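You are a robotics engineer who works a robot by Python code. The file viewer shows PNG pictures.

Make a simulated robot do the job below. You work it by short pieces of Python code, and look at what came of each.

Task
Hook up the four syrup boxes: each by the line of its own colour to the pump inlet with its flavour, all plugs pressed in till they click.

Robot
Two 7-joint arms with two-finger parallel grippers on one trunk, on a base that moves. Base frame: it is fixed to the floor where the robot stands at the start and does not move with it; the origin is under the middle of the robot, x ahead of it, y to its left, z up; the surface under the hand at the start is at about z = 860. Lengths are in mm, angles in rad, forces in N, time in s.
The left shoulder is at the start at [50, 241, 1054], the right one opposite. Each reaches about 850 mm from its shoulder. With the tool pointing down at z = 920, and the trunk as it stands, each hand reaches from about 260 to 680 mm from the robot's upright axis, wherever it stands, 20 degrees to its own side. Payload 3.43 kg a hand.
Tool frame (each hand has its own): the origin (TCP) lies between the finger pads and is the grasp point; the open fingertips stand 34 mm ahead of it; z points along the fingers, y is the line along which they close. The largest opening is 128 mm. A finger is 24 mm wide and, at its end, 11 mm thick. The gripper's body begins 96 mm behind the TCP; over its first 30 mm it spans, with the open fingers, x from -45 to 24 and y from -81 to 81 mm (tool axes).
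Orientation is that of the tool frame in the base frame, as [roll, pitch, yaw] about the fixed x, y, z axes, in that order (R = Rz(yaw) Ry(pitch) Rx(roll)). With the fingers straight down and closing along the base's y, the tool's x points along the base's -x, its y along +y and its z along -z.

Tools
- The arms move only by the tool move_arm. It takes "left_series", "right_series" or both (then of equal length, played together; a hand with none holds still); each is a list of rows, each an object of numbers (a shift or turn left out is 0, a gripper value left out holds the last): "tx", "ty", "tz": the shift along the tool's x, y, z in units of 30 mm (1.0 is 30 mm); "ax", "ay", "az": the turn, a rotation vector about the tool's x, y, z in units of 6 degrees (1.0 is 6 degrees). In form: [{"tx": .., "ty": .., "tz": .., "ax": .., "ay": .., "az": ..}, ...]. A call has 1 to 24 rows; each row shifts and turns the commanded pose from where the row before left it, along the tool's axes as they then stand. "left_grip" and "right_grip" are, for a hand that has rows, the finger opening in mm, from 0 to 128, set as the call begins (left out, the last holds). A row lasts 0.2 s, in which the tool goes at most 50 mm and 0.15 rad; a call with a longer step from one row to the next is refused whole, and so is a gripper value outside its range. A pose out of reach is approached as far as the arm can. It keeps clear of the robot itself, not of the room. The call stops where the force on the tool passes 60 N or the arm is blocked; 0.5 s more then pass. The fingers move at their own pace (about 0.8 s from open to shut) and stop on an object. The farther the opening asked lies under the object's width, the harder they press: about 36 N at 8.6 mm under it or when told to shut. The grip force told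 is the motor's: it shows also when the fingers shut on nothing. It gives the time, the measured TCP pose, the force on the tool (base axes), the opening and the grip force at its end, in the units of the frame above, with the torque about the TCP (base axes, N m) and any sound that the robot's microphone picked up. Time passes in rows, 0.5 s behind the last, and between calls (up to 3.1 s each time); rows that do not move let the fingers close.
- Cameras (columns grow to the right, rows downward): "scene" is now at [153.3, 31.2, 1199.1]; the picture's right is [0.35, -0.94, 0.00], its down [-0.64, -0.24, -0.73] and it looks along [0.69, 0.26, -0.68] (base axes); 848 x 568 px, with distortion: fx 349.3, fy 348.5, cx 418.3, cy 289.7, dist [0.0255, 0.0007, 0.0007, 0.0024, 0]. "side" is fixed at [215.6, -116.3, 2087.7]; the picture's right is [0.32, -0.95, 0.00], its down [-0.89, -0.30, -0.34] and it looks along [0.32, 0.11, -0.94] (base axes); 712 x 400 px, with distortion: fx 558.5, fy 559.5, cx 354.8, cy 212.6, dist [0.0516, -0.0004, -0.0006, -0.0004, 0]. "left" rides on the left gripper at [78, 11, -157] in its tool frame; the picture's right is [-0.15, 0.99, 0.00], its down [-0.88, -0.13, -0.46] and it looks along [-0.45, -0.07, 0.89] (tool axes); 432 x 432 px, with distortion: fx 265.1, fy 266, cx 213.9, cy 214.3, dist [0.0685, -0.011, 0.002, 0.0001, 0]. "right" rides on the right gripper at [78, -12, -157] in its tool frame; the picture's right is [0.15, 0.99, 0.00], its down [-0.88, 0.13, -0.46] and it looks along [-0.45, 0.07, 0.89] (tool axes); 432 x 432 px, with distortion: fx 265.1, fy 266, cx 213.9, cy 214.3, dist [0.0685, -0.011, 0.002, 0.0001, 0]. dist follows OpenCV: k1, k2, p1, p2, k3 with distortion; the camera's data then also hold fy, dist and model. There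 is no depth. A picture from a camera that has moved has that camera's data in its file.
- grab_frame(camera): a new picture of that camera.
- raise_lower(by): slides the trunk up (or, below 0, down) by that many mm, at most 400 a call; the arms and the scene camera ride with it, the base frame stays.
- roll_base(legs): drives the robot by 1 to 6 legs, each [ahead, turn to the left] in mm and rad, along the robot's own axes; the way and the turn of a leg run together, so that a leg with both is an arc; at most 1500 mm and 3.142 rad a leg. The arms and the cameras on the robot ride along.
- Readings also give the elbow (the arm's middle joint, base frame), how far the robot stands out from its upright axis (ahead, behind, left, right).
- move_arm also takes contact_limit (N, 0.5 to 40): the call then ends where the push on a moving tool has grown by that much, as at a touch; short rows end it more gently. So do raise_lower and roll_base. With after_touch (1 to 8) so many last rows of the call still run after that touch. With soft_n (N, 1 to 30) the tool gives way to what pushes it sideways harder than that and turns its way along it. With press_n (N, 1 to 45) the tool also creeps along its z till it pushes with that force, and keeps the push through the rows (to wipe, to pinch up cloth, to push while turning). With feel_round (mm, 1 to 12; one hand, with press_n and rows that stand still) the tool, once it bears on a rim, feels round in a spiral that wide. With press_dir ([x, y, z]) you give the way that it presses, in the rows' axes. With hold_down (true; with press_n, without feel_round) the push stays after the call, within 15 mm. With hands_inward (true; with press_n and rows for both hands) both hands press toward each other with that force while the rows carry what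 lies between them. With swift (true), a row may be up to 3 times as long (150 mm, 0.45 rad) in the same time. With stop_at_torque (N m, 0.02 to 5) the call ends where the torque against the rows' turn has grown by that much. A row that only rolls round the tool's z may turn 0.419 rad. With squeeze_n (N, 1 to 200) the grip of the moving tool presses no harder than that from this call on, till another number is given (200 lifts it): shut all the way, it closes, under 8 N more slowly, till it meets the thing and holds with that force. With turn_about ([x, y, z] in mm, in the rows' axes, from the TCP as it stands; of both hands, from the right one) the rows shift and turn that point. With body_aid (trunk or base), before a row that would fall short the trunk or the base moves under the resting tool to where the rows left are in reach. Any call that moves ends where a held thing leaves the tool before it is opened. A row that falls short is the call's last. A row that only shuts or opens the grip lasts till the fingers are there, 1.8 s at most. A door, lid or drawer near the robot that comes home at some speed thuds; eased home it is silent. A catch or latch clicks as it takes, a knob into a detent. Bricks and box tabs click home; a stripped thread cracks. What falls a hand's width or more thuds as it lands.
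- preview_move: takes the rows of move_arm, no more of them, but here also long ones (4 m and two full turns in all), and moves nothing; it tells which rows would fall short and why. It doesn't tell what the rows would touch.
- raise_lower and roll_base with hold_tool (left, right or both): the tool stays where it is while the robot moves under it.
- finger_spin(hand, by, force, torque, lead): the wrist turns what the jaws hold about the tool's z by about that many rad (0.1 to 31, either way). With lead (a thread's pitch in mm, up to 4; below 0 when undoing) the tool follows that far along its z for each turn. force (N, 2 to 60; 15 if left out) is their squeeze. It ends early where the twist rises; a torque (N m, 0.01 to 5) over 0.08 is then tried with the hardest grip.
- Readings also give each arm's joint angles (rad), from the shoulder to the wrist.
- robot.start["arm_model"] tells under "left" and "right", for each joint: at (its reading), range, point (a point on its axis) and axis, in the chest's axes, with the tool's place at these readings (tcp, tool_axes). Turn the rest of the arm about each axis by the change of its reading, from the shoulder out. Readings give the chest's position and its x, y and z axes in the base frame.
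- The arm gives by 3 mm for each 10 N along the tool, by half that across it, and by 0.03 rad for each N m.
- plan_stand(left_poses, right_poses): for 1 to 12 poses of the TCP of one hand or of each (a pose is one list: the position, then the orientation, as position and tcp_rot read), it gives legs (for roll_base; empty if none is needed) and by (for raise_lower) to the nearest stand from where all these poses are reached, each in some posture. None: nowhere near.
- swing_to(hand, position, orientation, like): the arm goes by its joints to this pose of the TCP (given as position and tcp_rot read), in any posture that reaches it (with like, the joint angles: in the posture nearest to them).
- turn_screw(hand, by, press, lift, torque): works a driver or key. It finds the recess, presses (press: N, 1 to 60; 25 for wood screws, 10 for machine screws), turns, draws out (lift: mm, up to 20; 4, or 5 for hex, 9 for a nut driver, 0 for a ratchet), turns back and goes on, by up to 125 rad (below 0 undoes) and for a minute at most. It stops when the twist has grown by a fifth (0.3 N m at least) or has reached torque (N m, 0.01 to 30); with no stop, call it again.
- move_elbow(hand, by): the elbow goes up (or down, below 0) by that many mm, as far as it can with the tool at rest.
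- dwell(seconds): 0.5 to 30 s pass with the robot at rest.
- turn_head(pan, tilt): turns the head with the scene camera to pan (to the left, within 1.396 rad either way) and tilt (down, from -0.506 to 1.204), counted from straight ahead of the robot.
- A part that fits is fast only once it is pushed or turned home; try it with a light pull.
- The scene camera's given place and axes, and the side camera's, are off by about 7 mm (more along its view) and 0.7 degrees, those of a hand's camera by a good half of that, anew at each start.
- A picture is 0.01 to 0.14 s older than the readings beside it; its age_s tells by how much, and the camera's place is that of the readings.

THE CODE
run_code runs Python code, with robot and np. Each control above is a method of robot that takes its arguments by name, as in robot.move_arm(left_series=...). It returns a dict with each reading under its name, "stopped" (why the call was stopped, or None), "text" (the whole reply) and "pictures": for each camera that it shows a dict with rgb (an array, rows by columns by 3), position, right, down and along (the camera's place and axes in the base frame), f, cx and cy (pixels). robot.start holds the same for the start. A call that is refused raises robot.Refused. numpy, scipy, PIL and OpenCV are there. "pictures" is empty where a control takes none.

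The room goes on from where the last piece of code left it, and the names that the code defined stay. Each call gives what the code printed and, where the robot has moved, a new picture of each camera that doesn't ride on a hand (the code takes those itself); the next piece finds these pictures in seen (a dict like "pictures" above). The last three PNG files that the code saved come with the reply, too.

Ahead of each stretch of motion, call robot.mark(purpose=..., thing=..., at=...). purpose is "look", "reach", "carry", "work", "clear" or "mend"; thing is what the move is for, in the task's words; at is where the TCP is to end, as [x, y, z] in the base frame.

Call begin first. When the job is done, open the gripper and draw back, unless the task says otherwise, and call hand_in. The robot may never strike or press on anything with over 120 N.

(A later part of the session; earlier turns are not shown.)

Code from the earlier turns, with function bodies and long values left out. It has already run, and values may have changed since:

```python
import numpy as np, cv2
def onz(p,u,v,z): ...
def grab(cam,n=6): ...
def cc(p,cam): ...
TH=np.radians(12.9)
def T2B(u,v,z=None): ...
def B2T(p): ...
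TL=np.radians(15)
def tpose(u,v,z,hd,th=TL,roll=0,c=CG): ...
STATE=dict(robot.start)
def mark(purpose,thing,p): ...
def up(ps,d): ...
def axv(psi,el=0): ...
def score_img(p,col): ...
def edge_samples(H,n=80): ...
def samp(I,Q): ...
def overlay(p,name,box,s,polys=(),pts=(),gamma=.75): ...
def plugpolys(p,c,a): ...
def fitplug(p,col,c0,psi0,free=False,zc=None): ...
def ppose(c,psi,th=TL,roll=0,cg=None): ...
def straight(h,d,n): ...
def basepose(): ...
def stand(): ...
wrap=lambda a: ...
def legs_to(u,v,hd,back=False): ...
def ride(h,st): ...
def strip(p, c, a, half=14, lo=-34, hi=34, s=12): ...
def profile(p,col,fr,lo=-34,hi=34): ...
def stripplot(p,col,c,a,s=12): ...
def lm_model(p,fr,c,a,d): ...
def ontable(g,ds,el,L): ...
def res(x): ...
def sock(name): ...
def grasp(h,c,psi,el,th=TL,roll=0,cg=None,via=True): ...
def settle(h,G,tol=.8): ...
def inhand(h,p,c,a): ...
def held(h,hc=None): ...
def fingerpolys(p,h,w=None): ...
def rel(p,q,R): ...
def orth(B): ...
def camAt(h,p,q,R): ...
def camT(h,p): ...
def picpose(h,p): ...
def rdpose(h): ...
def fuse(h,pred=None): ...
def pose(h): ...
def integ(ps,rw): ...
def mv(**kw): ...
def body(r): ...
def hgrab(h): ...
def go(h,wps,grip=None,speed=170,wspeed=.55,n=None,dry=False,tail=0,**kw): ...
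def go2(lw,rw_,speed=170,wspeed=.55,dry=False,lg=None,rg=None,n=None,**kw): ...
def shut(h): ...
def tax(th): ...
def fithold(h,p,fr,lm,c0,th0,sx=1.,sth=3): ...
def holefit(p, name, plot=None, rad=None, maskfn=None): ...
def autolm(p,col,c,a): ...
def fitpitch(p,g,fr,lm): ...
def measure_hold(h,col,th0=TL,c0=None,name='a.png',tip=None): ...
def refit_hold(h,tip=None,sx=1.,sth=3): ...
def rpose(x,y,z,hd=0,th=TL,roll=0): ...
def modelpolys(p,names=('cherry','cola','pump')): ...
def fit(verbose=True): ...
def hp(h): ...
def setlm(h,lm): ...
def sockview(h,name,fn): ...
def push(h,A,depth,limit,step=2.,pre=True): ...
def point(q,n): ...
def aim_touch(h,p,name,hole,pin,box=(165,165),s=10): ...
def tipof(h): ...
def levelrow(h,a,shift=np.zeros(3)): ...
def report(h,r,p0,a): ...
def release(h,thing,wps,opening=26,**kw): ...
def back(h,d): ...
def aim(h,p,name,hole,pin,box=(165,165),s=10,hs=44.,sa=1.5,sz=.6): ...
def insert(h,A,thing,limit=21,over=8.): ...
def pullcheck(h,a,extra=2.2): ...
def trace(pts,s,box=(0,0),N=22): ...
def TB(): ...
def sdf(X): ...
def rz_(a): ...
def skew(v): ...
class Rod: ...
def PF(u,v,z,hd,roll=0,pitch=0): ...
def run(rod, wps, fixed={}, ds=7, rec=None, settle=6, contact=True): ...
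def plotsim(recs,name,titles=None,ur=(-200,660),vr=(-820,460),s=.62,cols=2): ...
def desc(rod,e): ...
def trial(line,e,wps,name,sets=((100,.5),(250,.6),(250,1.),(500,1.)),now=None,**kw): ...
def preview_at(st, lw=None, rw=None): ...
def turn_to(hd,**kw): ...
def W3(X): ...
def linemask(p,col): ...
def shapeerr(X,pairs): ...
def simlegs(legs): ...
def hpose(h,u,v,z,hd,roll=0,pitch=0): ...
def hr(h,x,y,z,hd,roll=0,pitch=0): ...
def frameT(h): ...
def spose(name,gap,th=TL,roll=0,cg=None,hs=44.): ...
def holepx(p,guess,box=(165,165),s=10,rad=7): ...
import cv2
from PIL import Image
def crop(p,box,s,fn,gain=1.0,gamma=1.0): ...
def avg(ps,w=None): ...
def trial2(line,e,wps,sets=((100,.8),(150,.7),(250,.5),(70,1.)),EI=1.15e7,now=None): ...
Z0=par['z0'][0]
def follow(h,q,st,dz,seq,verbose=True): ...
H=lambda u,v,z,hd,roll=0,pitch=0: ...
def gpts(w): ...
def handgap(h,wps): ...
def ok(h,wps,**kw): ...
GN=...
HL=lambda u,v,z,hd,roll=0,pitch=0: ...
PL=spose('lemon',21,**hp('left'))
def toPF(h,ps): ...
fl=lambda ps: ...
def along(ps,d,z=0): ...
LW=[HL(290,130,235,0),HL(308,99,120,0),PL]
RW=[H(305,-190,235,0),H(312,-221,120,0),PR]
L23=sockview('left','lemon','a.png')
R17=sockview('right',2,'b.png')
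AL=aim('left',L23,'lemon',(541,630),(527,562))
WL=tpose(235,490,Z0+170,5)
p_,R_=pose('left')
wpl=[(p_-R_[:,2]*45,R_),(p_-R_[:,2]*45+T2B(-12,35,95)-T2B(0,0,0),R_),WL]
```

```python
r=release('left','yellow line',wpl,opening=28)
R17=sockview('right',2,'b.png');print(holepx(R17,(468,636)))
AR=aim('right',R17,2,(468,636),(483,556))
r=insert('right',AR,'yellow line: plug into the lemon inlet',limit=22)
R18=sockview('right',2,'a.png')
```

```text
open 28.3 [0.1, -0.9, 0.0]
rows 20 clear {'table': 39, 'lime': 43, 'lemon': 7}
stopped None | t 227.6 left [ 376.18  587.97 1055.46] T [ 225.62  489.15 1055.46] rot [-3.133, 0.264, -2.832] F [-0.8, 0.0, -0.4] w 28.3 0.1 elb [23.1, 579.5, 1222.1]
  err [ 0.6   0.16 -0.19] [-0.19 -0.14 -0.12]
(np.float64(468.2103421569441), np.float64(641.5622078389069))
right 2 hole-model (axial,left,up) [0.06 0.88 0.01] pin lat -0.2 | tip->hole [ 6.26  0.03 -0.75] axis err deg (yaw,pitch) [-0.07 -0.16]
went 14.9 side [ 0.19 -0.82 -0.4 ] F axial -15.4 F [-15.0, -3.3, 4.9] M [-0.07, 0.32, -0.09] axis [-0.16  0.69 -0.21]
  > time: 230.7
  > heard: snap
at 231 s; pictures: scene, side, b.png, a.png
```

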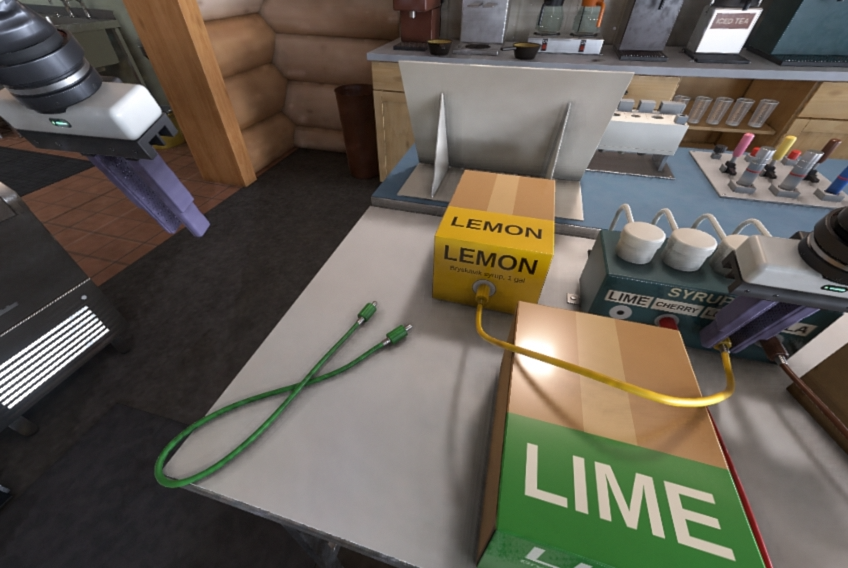

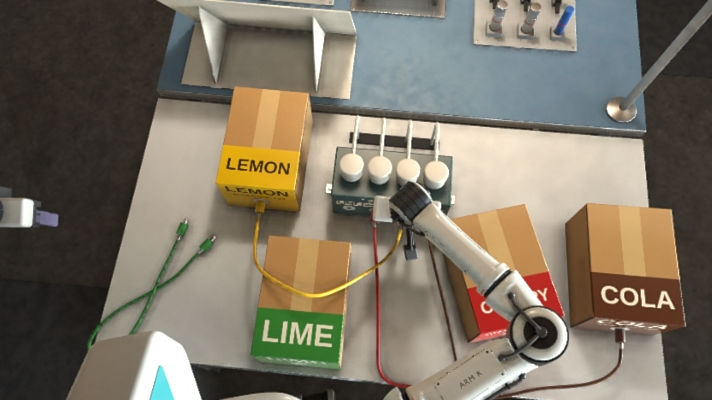

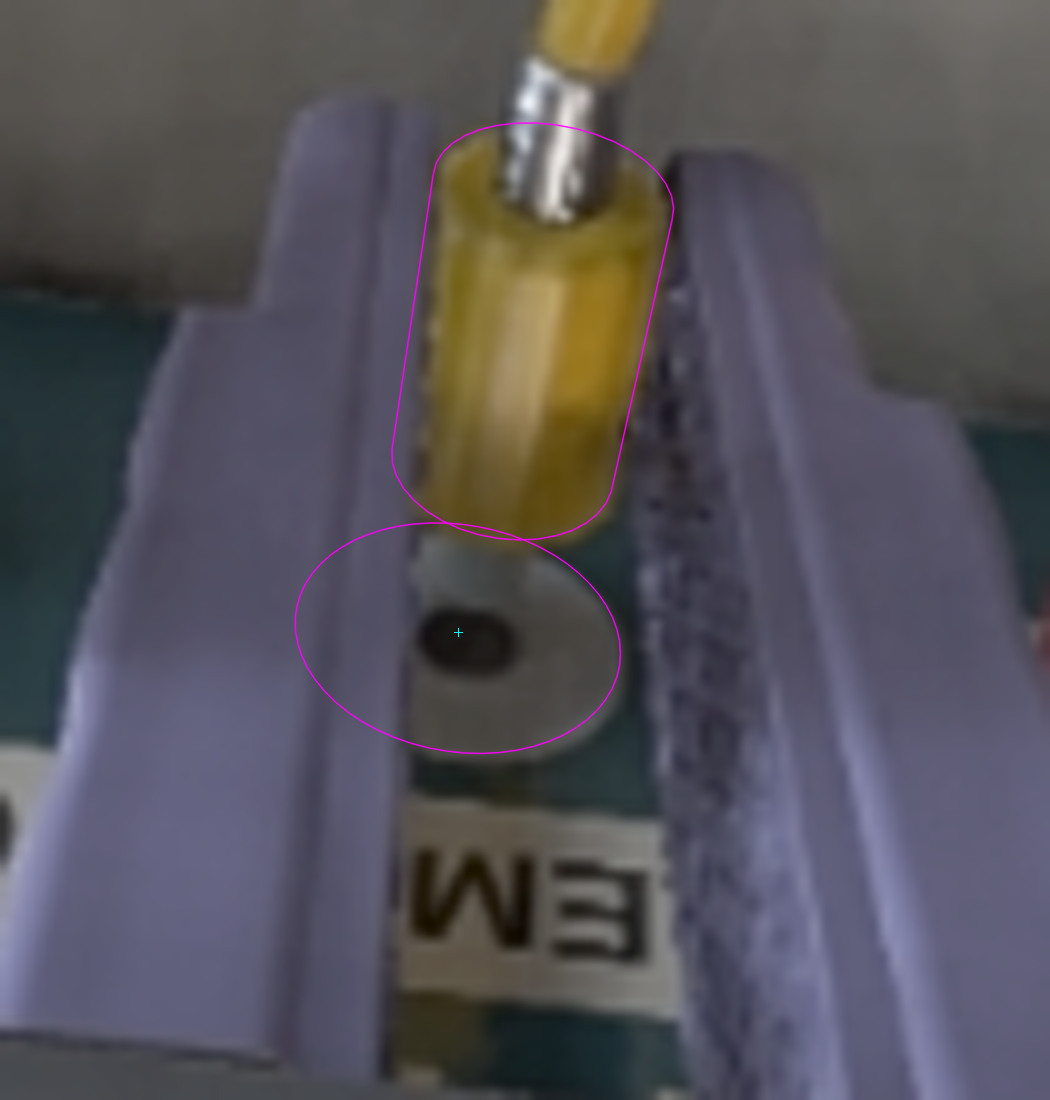

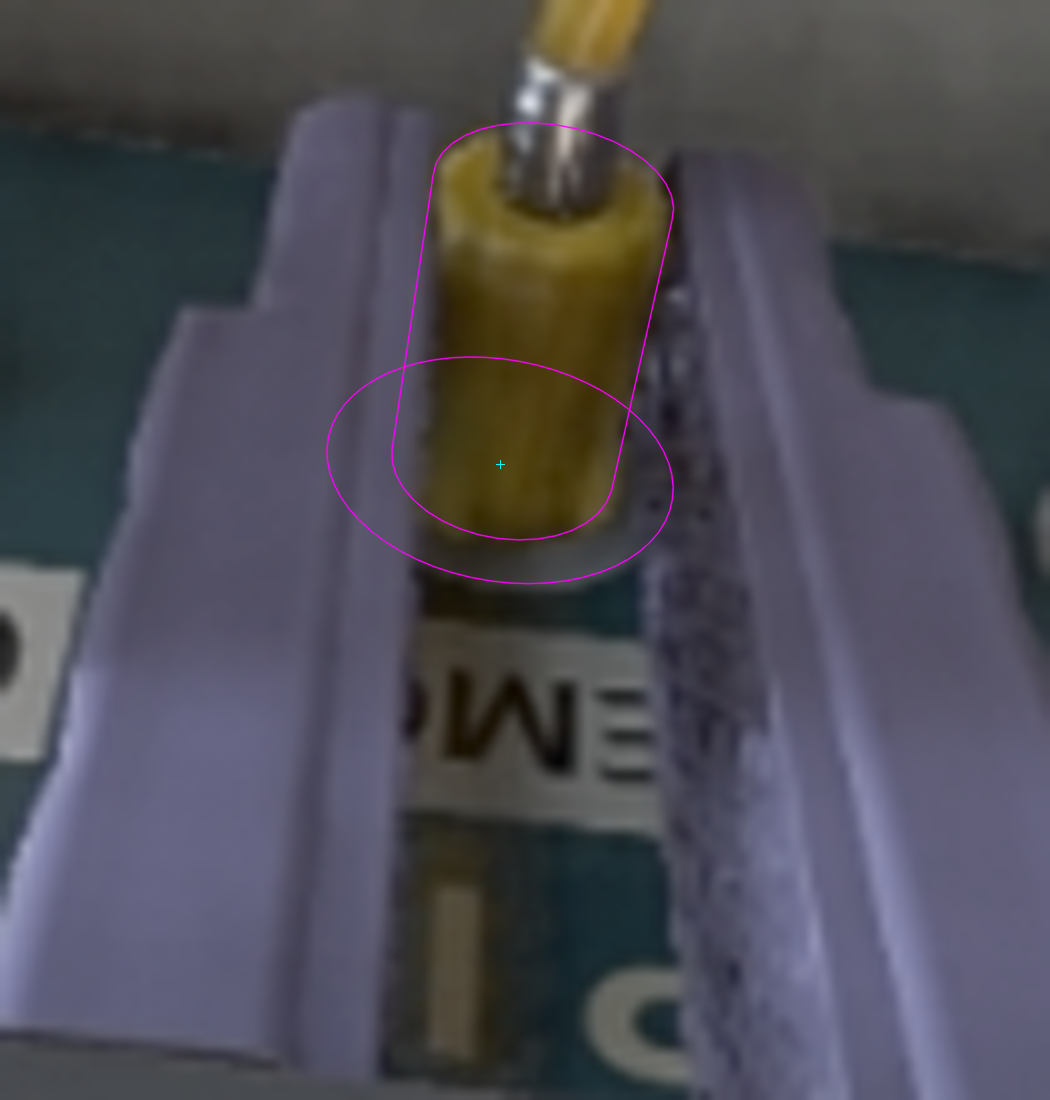

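```python
mark('work','yellow line: light pull on the plug in the lemon inlet',pose('right')[0]-AR[2]*2)
r=pullcheck('right',AR[2],2.2)
C10=grab('scene');pc=cc(C10,'scene')
gg2=fitplug(pc,'green',onz(pc,367,312,Z0+9.5),np.radians(-12)+TH)
gg1=fitplug(pc,'green',onz(pc,397,334,Z0+9.5),np.radians(-33)+TH)
overlay(pc,'a.png',(330,285,430,365),10,plugpolys(pc,gg2[0],axv(gg2[1]))+plugpolys(pc,gg1[0],axv(gg1[1])),[])
L25=hgrab('left');Image.fromarray(cv2.resize(L25['rgb'],None,fx=2.4,fy=2.4,interpolation=cv2.INTER_LANCZOS4)).save('b.png')
```

```text
went -1.5 side [-0.07  0.32 -0.37] F axial 4.6 F [4.4, 1.3, -1.8] M [0.0, 0.05, -0.05] axis [ 0.08 -0.34 -0.21]
  > time: 231.8
['right_mean force: [4.29, 1.3, -1.35]']
green c [484.73 390.53 869.07] T [287.35 272.45 869.07] hd -10.7 r,L 9.3 27.5
green c [469.8  323.3  869.07] T [257.79 210.26 869.07] hd -32.6 r,L 9.3 27.5
at 232 s; pictures: scene, side, a.png, b.png
```

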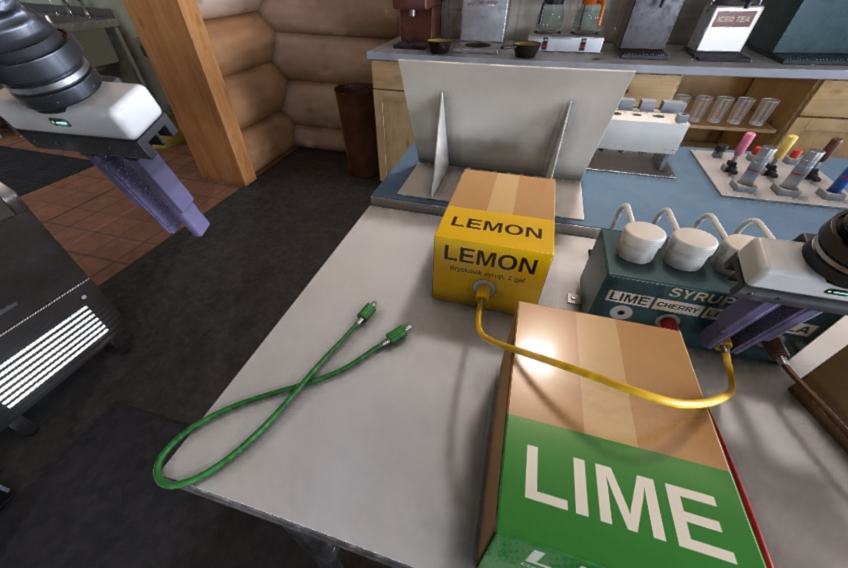

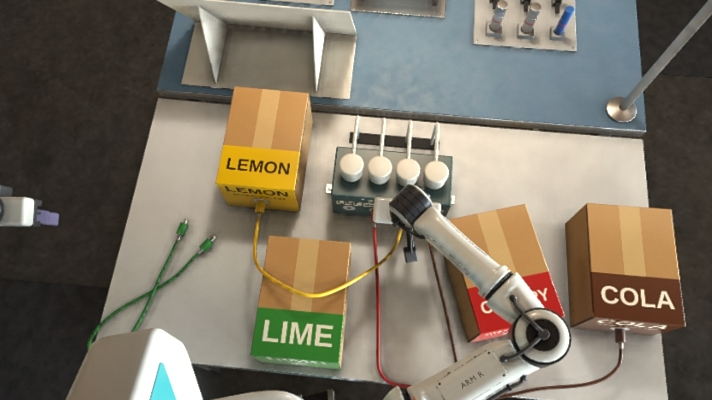

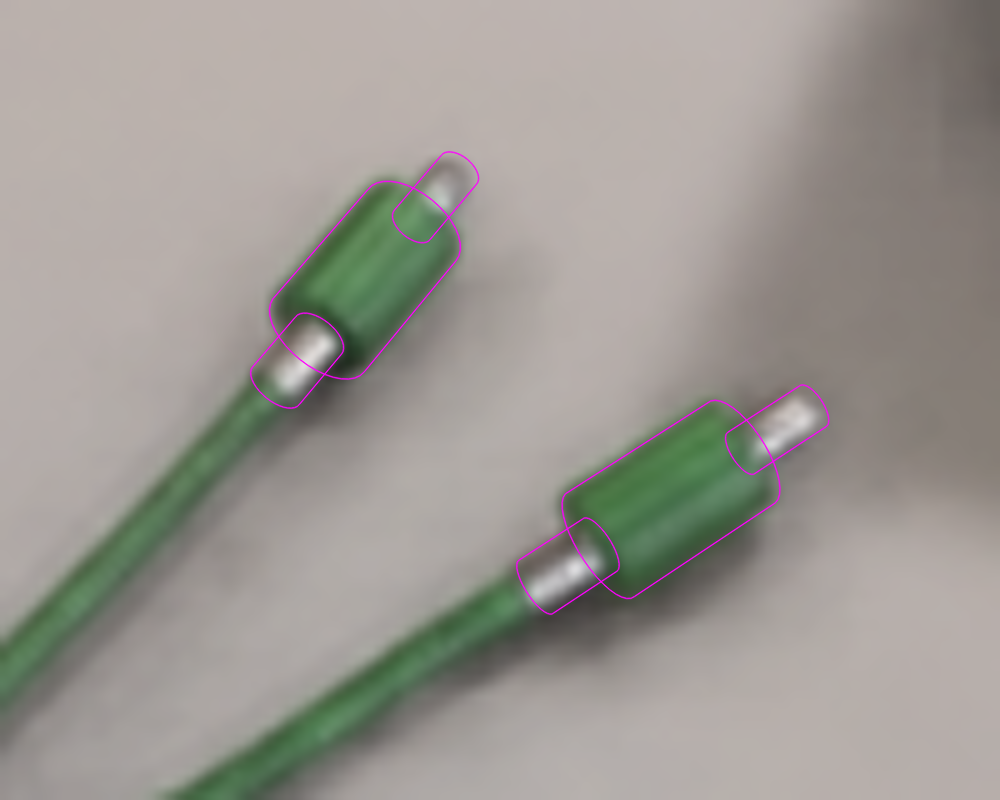

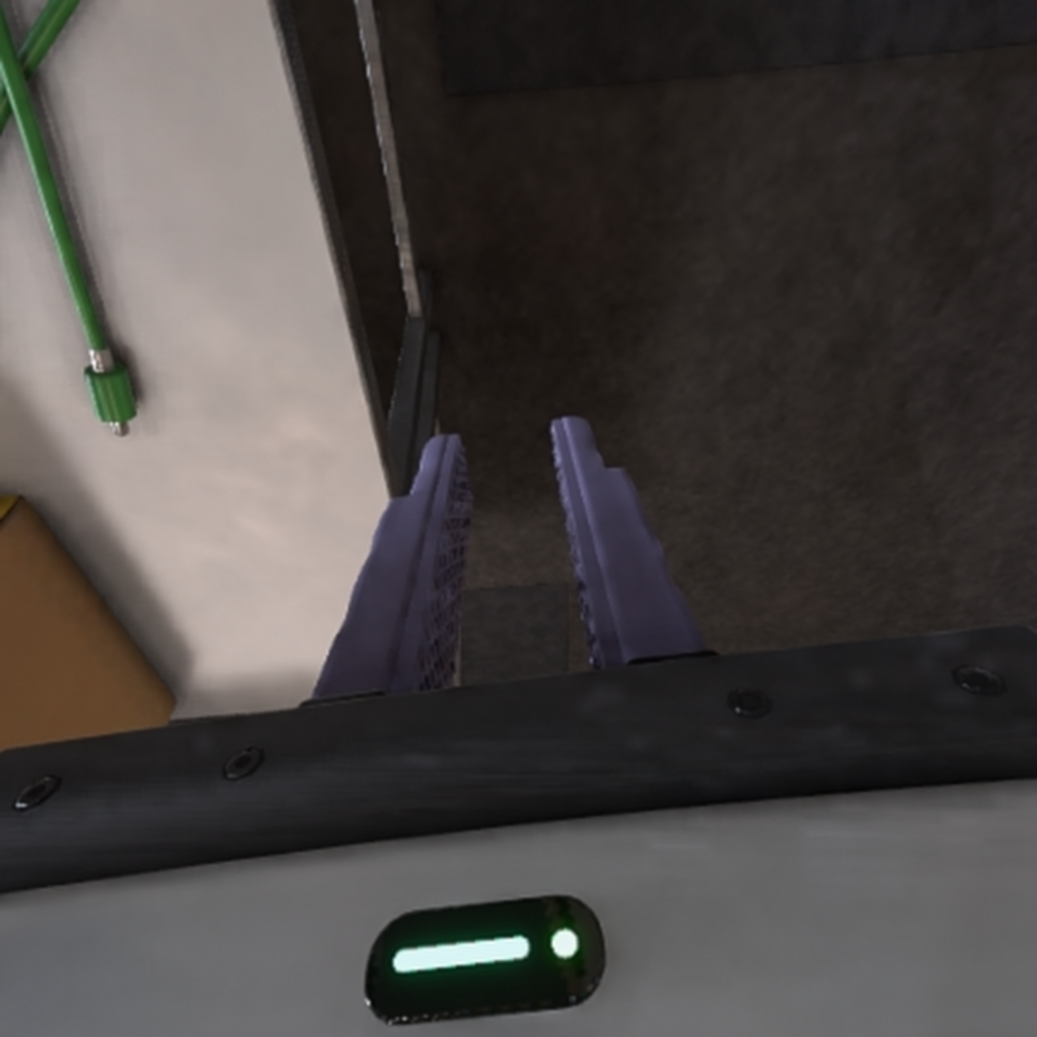

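```python
G=ppose(gg2[0],gg2[1],TL);pre=up(G,42)
p_,R_=pose('right')
wpr=[(p_-R_[:,2]*45,R_),tpose(322,-170,Z0+150,0),tpose(305,100,Z0+160,-4),tpose(289,255,Z0+100,-9),pre]
print(handgap('right',wpr),ok('right',wpr+[G],grip=28))
```

```text
rows 25 clear {'table': 0, 'lime': 43, 'lemon': 47, 'cherry': 39, 'pump': 10, 'heads': 32}
every row is in reach
62 True
at 232 s; pictures: scene, side
```

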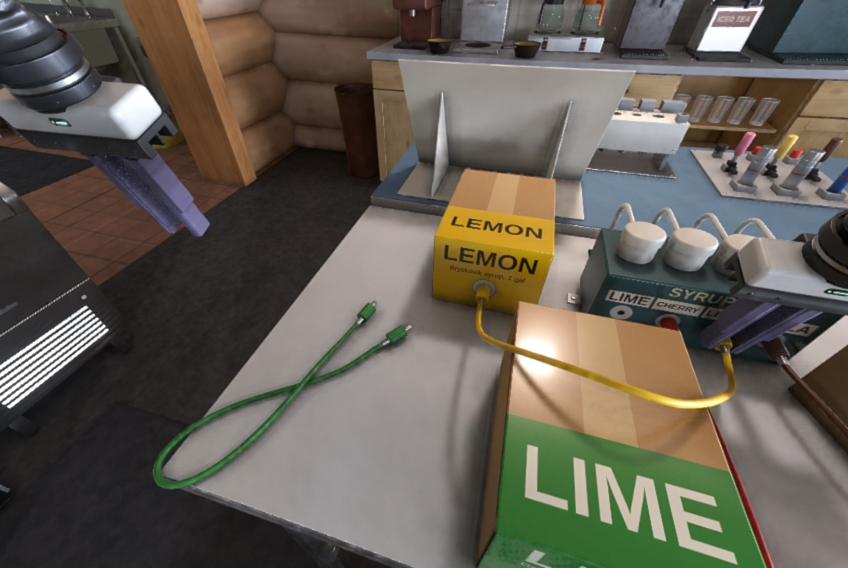

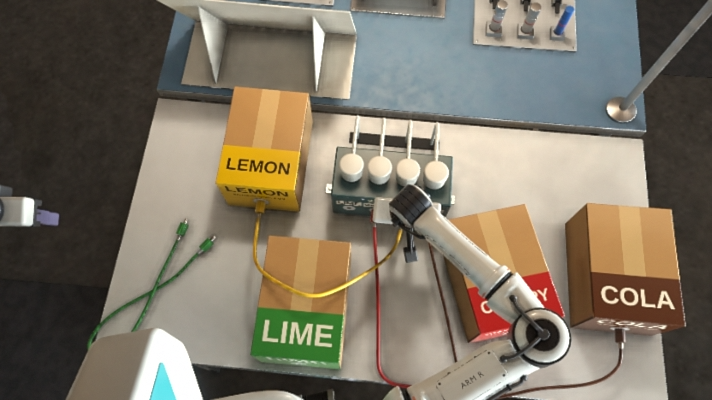

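```python
mark('clear','yellow line',wpr[0][0]);r=mv(right_series=[{'tx':0}],right_grip=28)
assert STATE['right_gripper_width']>25
mark('reach','green line: upper plug',G[0])
r=go('right',wpr,speed=180)
R19=hgrab('right');pc=cc(R19,'right')
g=fitplug(pc,'green',gg2[0],gg2[1])
im,fr,lm=autolm(pc,'green',g[0],axv(g[1]));Image.fromarray(im).save('b.png')
overlay(pc,'a.png',(130,60,330,260),5,plugpolys(pc,g[0],axv(g[1])),[])
```

```text
rows 22 clear {'table': 40, 'lime': 43, 'lemon': 47, 'cherry': 40, 'pump': 10, 'heads': 32}
stopped None | t 237.9 right [470.7  388.27 935.82] T [273.17 273.38 935.82] rot [-3.141, 0.261, -3.094] F [-0.3, -0.3, -1.0] w 28.5 0.1 elb [404.9, 87.8, 1206.4]
  err [-3.66 -1.86 -2.38] [-0.03  0.12  0.46]
green c [486.39 390.73 869.07] T [289.02 272.28 869.07] hd -12.6 r,L 9.3 27.5
model [-24.22 -10.72  -7.65  18.18  25.13] found [-25.35 -11.65    nan  17.35    nan]
at 238 s; pictures: scene, side, b.png, a.png
```

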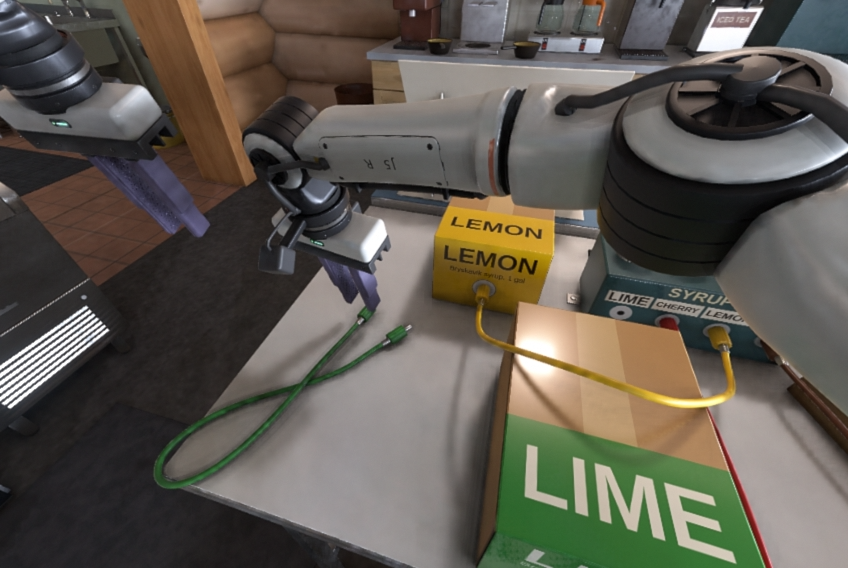

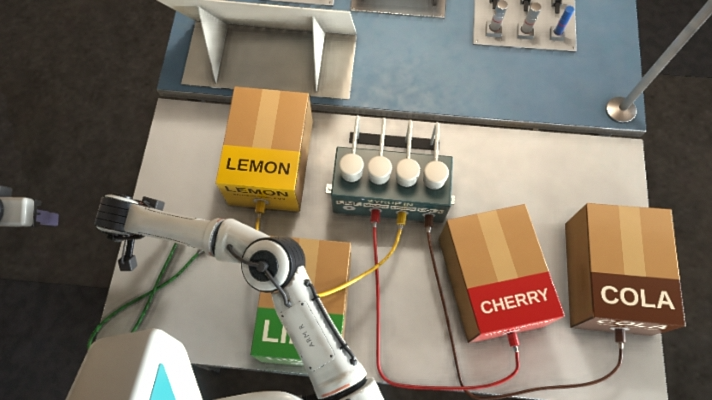

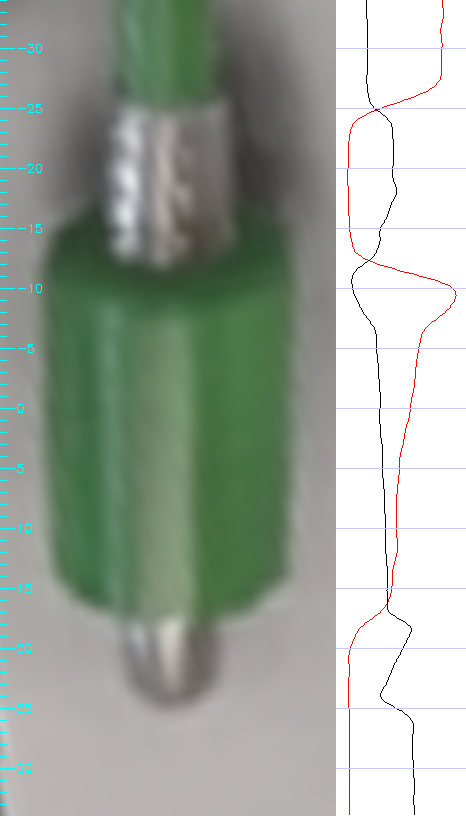

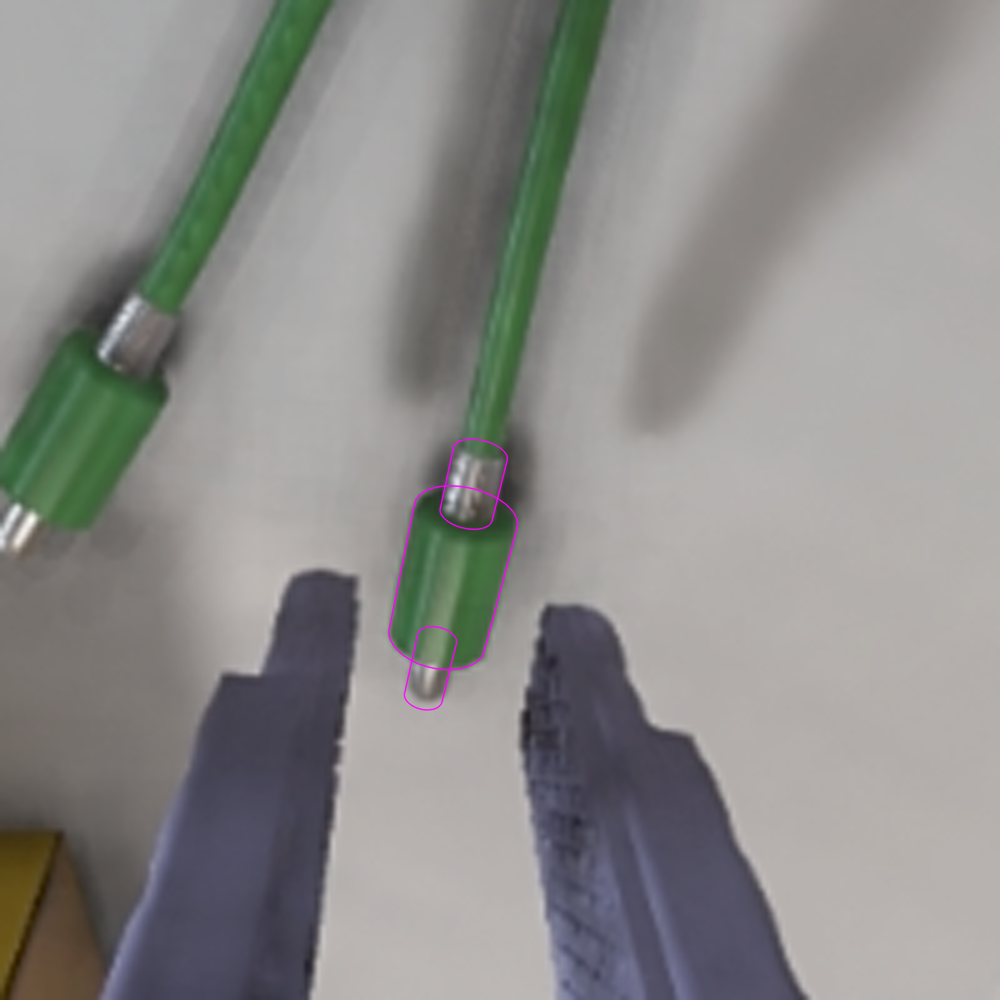

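```python
lm[2]=-8.4;lm[4]=24.9
gp=fitpitch(pc,g,fr,lm)
el=float(np.clip(gp[2],-.05,.12))
Gt=ppose(gp[0],gp[1],TL+el)
assert ok('right',[Gt],speed=90)
G=grasp('right',gp[0],gp[1],el)
p_,R_=pose('right');cT=R_.T@(gp[0]-p_);aT=R_.T@axv(gp[1],gp[2]);print('plug in tool',cT,np.degrees(np.arctan2(aT[2],-aT[0])))
assert abs(cT[1])<3
r=shut('right')
measure_hold('right','green',float(np.arctan2(aT[2],-aT[0])),cT*[1,0,1],name='b.png')
R20=hgrab('right');pc=cc(R20,'right');overlay(pc,'a.png',(165,140,270,260),8,plugpolys(pc,*held('right')),[])
```

```text
ds,pitch -0.9 0.7 [ 0.04 -0.08 -0.45  0.62 -0.44]
rows 4 clear {'table': 0}
every row is in reach
rows 4 clear {'table': 0}
stopped None | t 239.0 right [473.98 390.43 896.23] T [276.86 274.76 896.23] rot [-3.138, 0.276, -3.133] F [0.3, -1.0, 1.4] w 28.5 0.1 elb [401.1, 98.3, 1182.3]
  err [-0.81 -0.23 -0.02] [-0.09 -0.05  0.06]
plug in tool [-3.76  0.26 29.1 ] 15.048380383237433
stopped None | t 239.8 right [473.7  390.25 896.25] T [276.53 274.64 896.25] rot [-3.138, 0.276, -3.133] F [0.5, 0.8, 0.4] w 17.5 36.0 elb [401.2, 93.9, 1182.6]
  > left_mean force: [0.11, -0.32, 0.17]
  > right_mean force: [-0.56, -0.14, 0.66]
model [-25.62 -10.94  -6.89  20.7   26.98] found [-26.75 -11.45    nan  20.55    nan]
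right hold [-3.57 29.09] tilt 13.4 [ 0.49 -0.57  0.1 ]
at 240 s; pictures: scene, side, b.png, a.png
```

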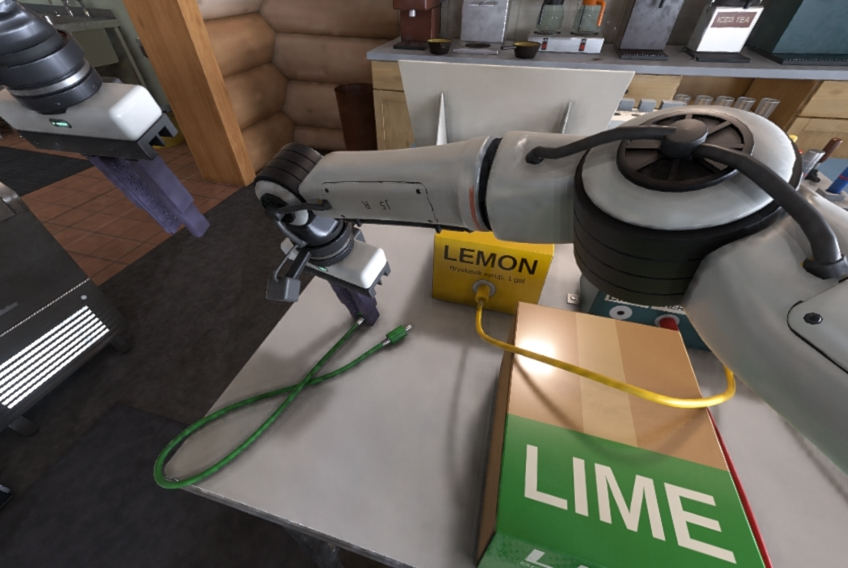

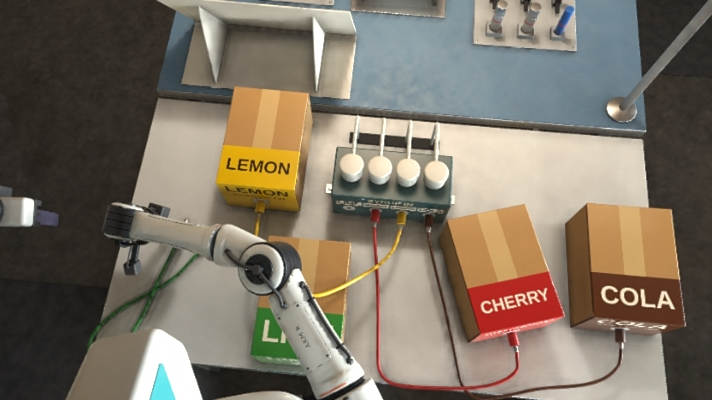

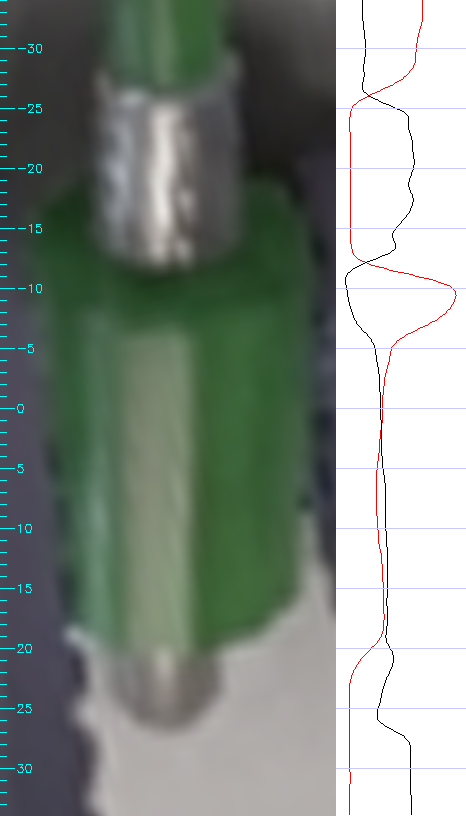

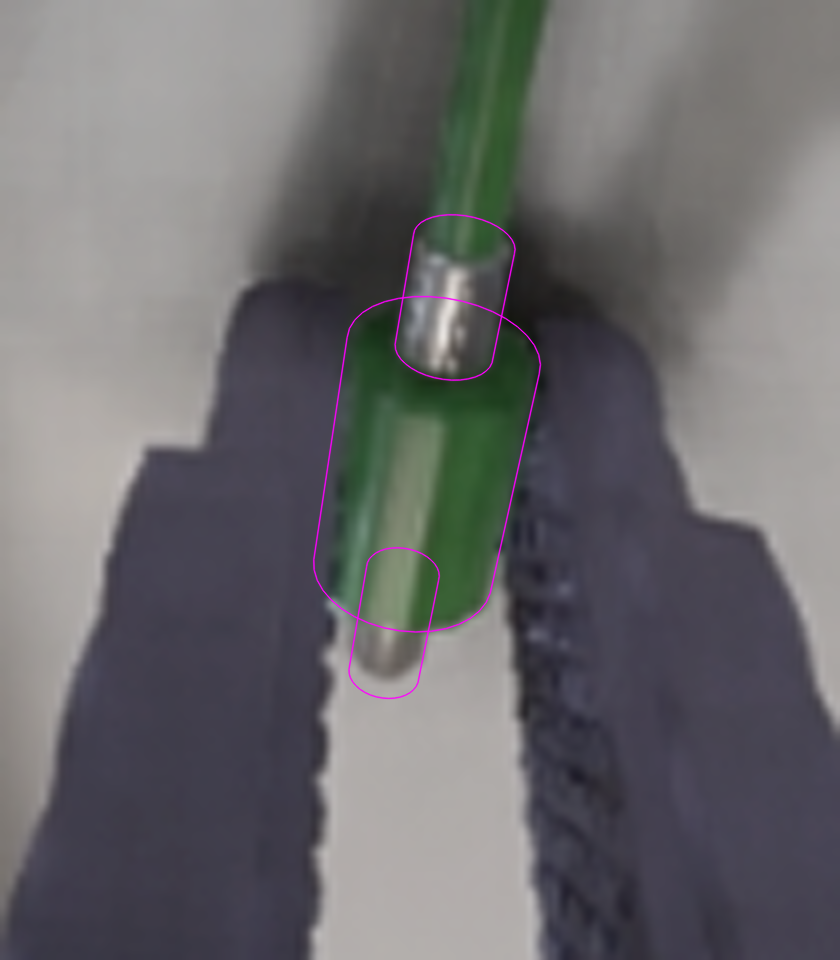

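```python
setlm('right',[-26.4,-11.6,-6.8,20.3,26.8])
RECS=[];TT=[]
cands={
'a':[PF(285,265,70,-12),PF(240,170,160,-25),PF(170,30,195,-35)],
'b':[PF(285,265,70,-12),PF(240,170,160,-20),PF(180,30,195,-15)],
'c':[PF(285,265,70,-12),PF(230,170,160,-30),PF(130,20,195,-50)],
'd':[PF(285,265,70,-12),PF(235,170,160,-25),PF(160,-10,200,-40)],
}
for k,w in cands.items():
    print(k);rc,tt,_=trial2('green',-1,w,sets=((100,.4),(150,.6)),now=GN);RECS+=rc;TT+=[k+' '+t for t in tt]
    rc,tt,_=trial2('green',-1,w,sets=((200,.5),),EI=.8e7,now=GN);RECS+=rc;TT+=[k+' soft '+t for t in tt]
plotsim(RECS,'a.png',TT,ur=(-220,480),vr=(-200,480),s=.55,cols=3)
```

```text
right hold [-3.41 29.12] tilt 14.6 [ 0.33  0.29 -1.2   0.1  -0.08]
a
mp100 mu0.4 free [253. 198.  10.] hd 13 el -9
mp150 mu0.6 free [264. 218.  10.] hd 16 el -8
mp200 mu0.5 free [296. 230.   9.] hd 15 el -4
b
mp100 mu0.4 free [221. 180.  10.] hd 23 el -9
mp150 mu0.6 free [229. 198.  10.] hd 26 el -7
mp200 mu0.5 free [266. 214.   9.] hd 23 el -4
c
mp100 mu0.4 free [251. 194.  10.] hd 6 el -9
mp150 mu0.6 free [265. 220.  10.] hd 10 el -8
mp200 mu0.5 free [291. 231.   9.] hd 11 el -4
d
mp100 mu0.4 free [250. 176.  11.] hd 14 el -10
mp150 mu0.6 free [259. 207.  10.] hd 20 el -9
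mp200 mu0.5 free [288. 228.  10.] hd 21 el -5
at 240 s; pictures: a.png
```

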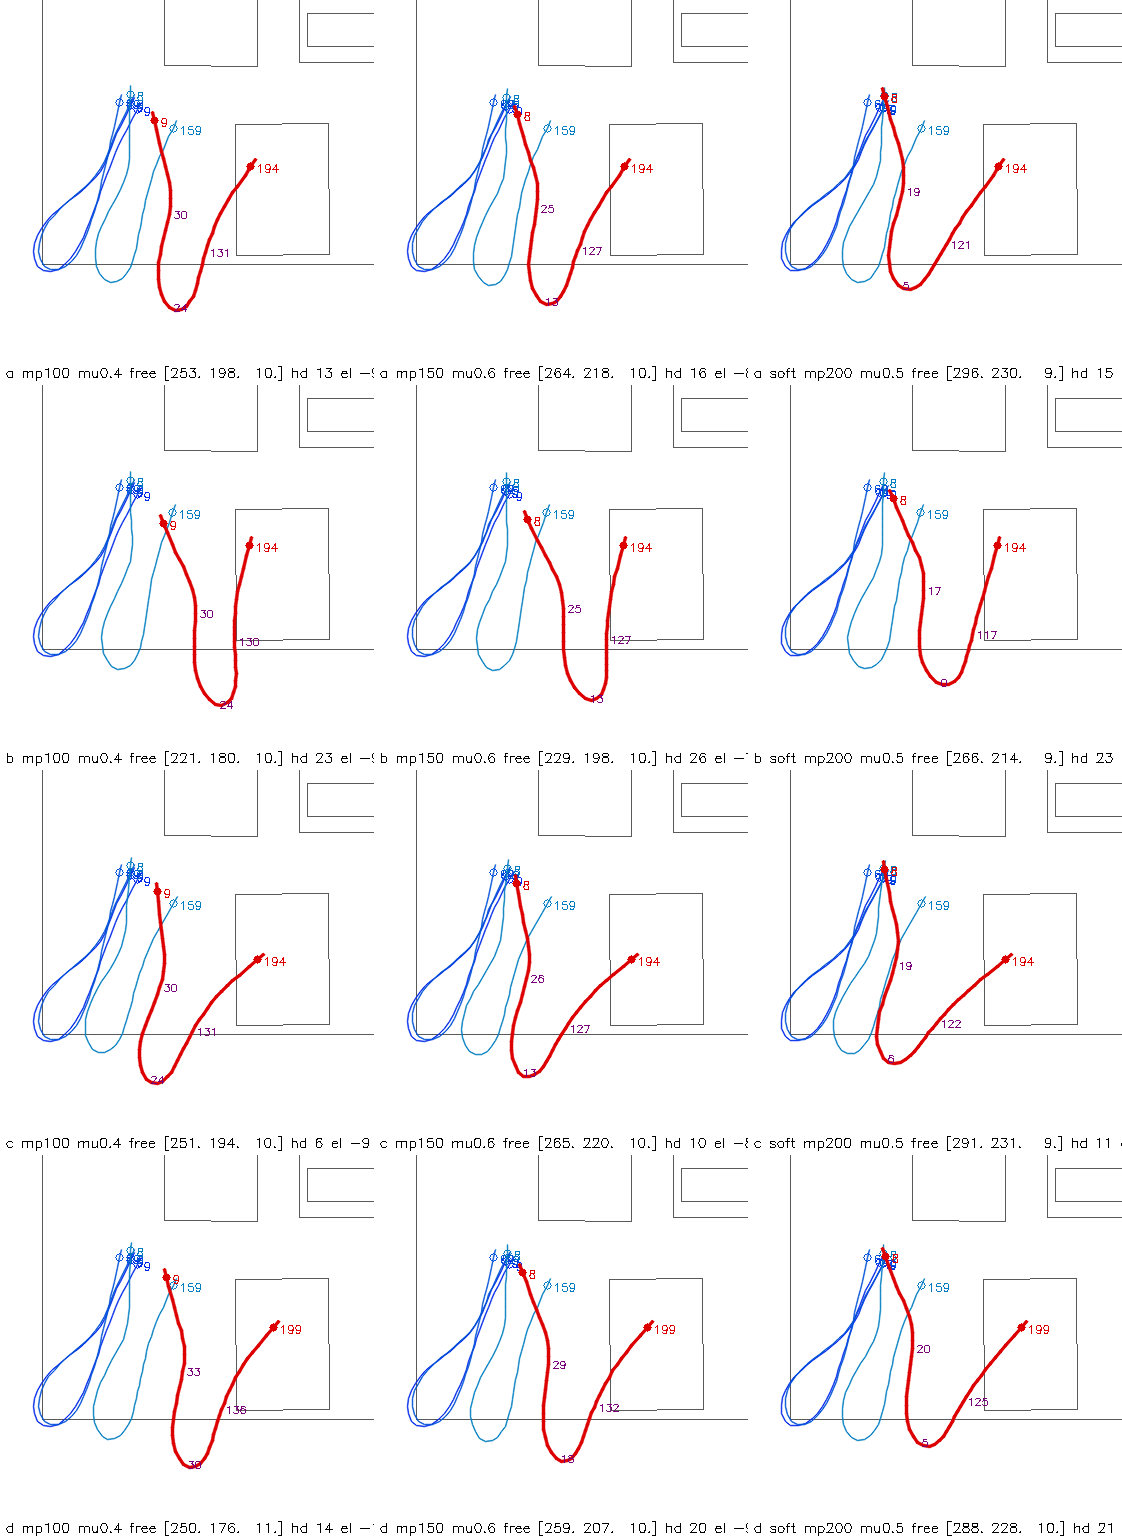

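```python
hold=H(183,5,200,-35)
wp=[H(285,265,70,-12),H(243,165,170,-25),hold]
GLt=tpose(255,195,Z0+10,15,np.radians(7))
X=gpts(28);print('gap at left grasp',np.linalg.norm((hold[0]+X@hold[1].T)[:,None]-(GLt[0]+X@GLt[1].T),axis=2).min().round())
assert ok('right',wp,speed=140)
mark('carry','green line: upper plug',hold[0])
r=go('right',wp,speed=140)
```

```text
gap at left grasp 33.0
rows 18 clear {'table': 4, 'lime': 59}
every row is in reach
rows 18 clear {'table': 4, 'lime': 59}
stopped None | t 243.9 right [ 433.17  110.96 1088.05] T [ 174.68   11.46 1088.05] rot [-3.141, 0.255, 2.758] F [0.0, 0.8, -0.6] w 17.5 36.3 elb [453.0, -157.0, 1323.9]
  err [0.3  0.43 0.96] [-0.03 -0.02  0.07]
at 244 s; pictures: scene, side
```

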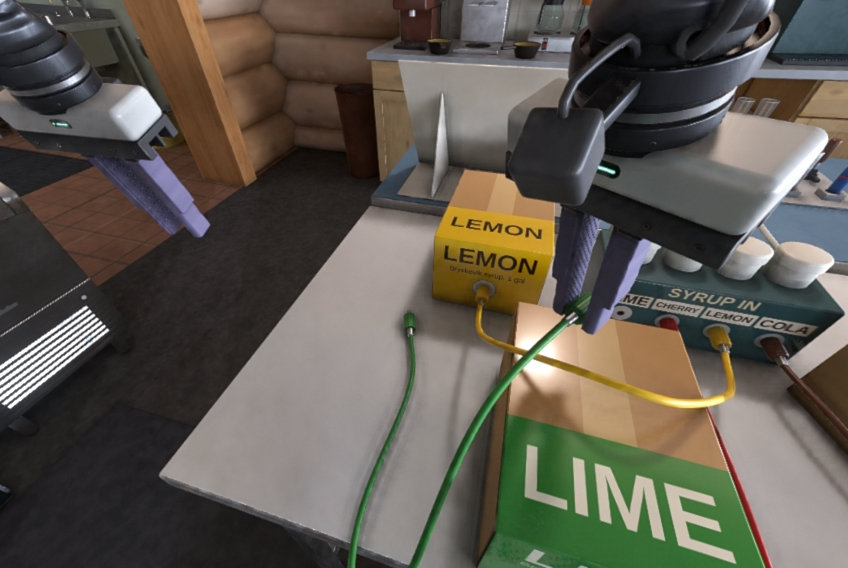

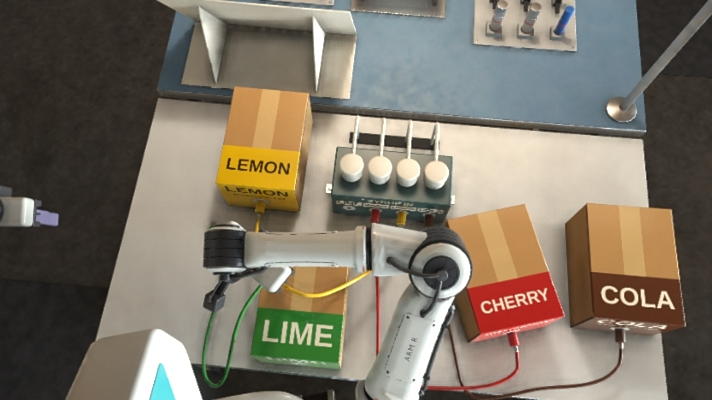

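```python
C11=grab('scene');C11=grab('scene');pc=cc(C11,'scene')
gg1=fitplug(pc,'green',onz(pc,409.5,321,Z0+10),np.radians(20)+TH,zc=Z0+10)
overlay(pc,'a.png',(380,295,440,365),12,plugpolys(pc,gg1[0],axv(gg1[1])),[])
GL=ppose(gg1[0],gg1[1],np.radians(10));preL=up(GL,42)
c=B2T(gg1[0]);hd=np.degrees(gg1[1]-TH)
wpl=[tpose(c[0]-10,c[1]+70,Z0+95,hd-3,np.radians(11)),preL]
print(handgap('left',wpl+[GL]),ok('left',wpl+[GL]))
```

```text
green c [500.31 318.71 869.77] T [286.51 198.97 869.77] hd 20.2 r,L 9.3 27.5
rows 14 clear {'table': 2, 'lime': 56, 'lemon': 30}
every row is in reach
38 True
at 244 s; pictures: scene, side, a.png
```

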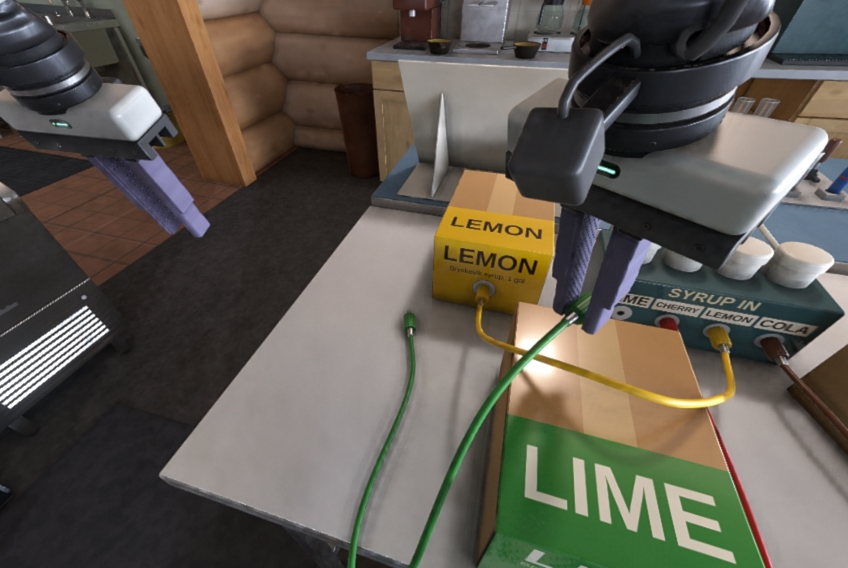

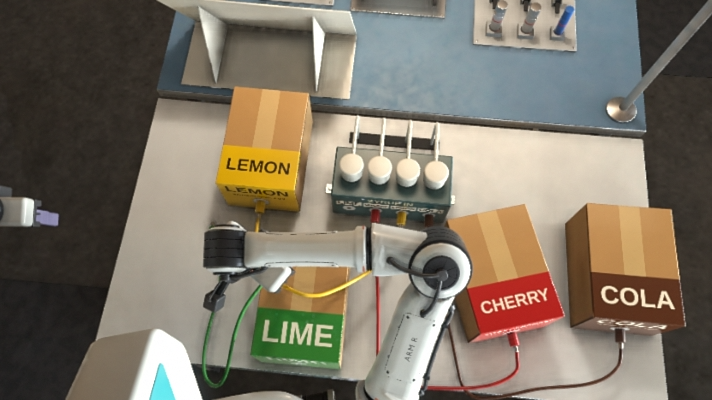

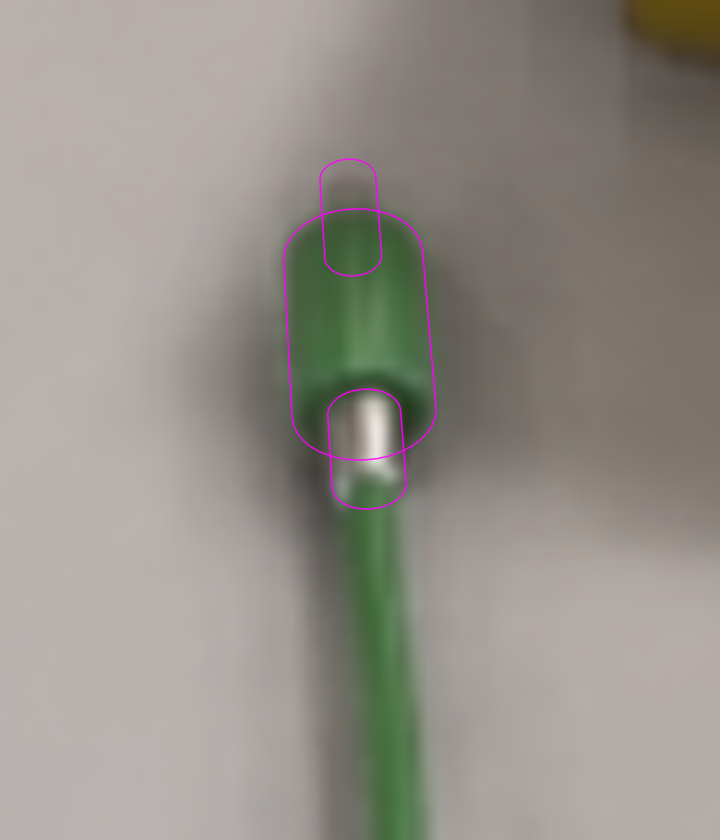

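```python
mark('reach','green line: second plug',GL[0])
r=go('left',wpl)
L26=hgrab('left');pc=cc(L26,'left')
g=fitplug(pc,'green',gg1[0],gg1[1],zc=Z0+10)
im,fr,lm=autolm(pc,'green',g[0],axv(g[1],-.05));Image.fromarray(im).save('b.png')
overlay(pc,'a.png',(130,80,310,260),5,plugpolys(pc,g[0],axv(g[1],-.05)),[])
```

```text
rows 13 clear {'table': 44, 'lemon': 56}
stopped None | t 247.0 left [492.05 315.43 938.36] T [277.72 197.62 938.36] rot [3.133, 0.178, -2.57] F [0.3, -0.1, -0.4] w 28.3 0.1 elb [214.2, 464.7, 1206.3]
  err [-1.59  1.08 -1.35] [ 0.26  0.03 -0.19]
green c [501.39 319.25 869.77] T [287.68 199.26 869.77] hd 21.1 r,L 9.3 27.5
model [-25.43 -11.37  -8.39  18.61  26.14] found [-26.75 -12.15    nan  18.35    nan]
at 247 s; pictures: scene, side, b.png, a.png
```

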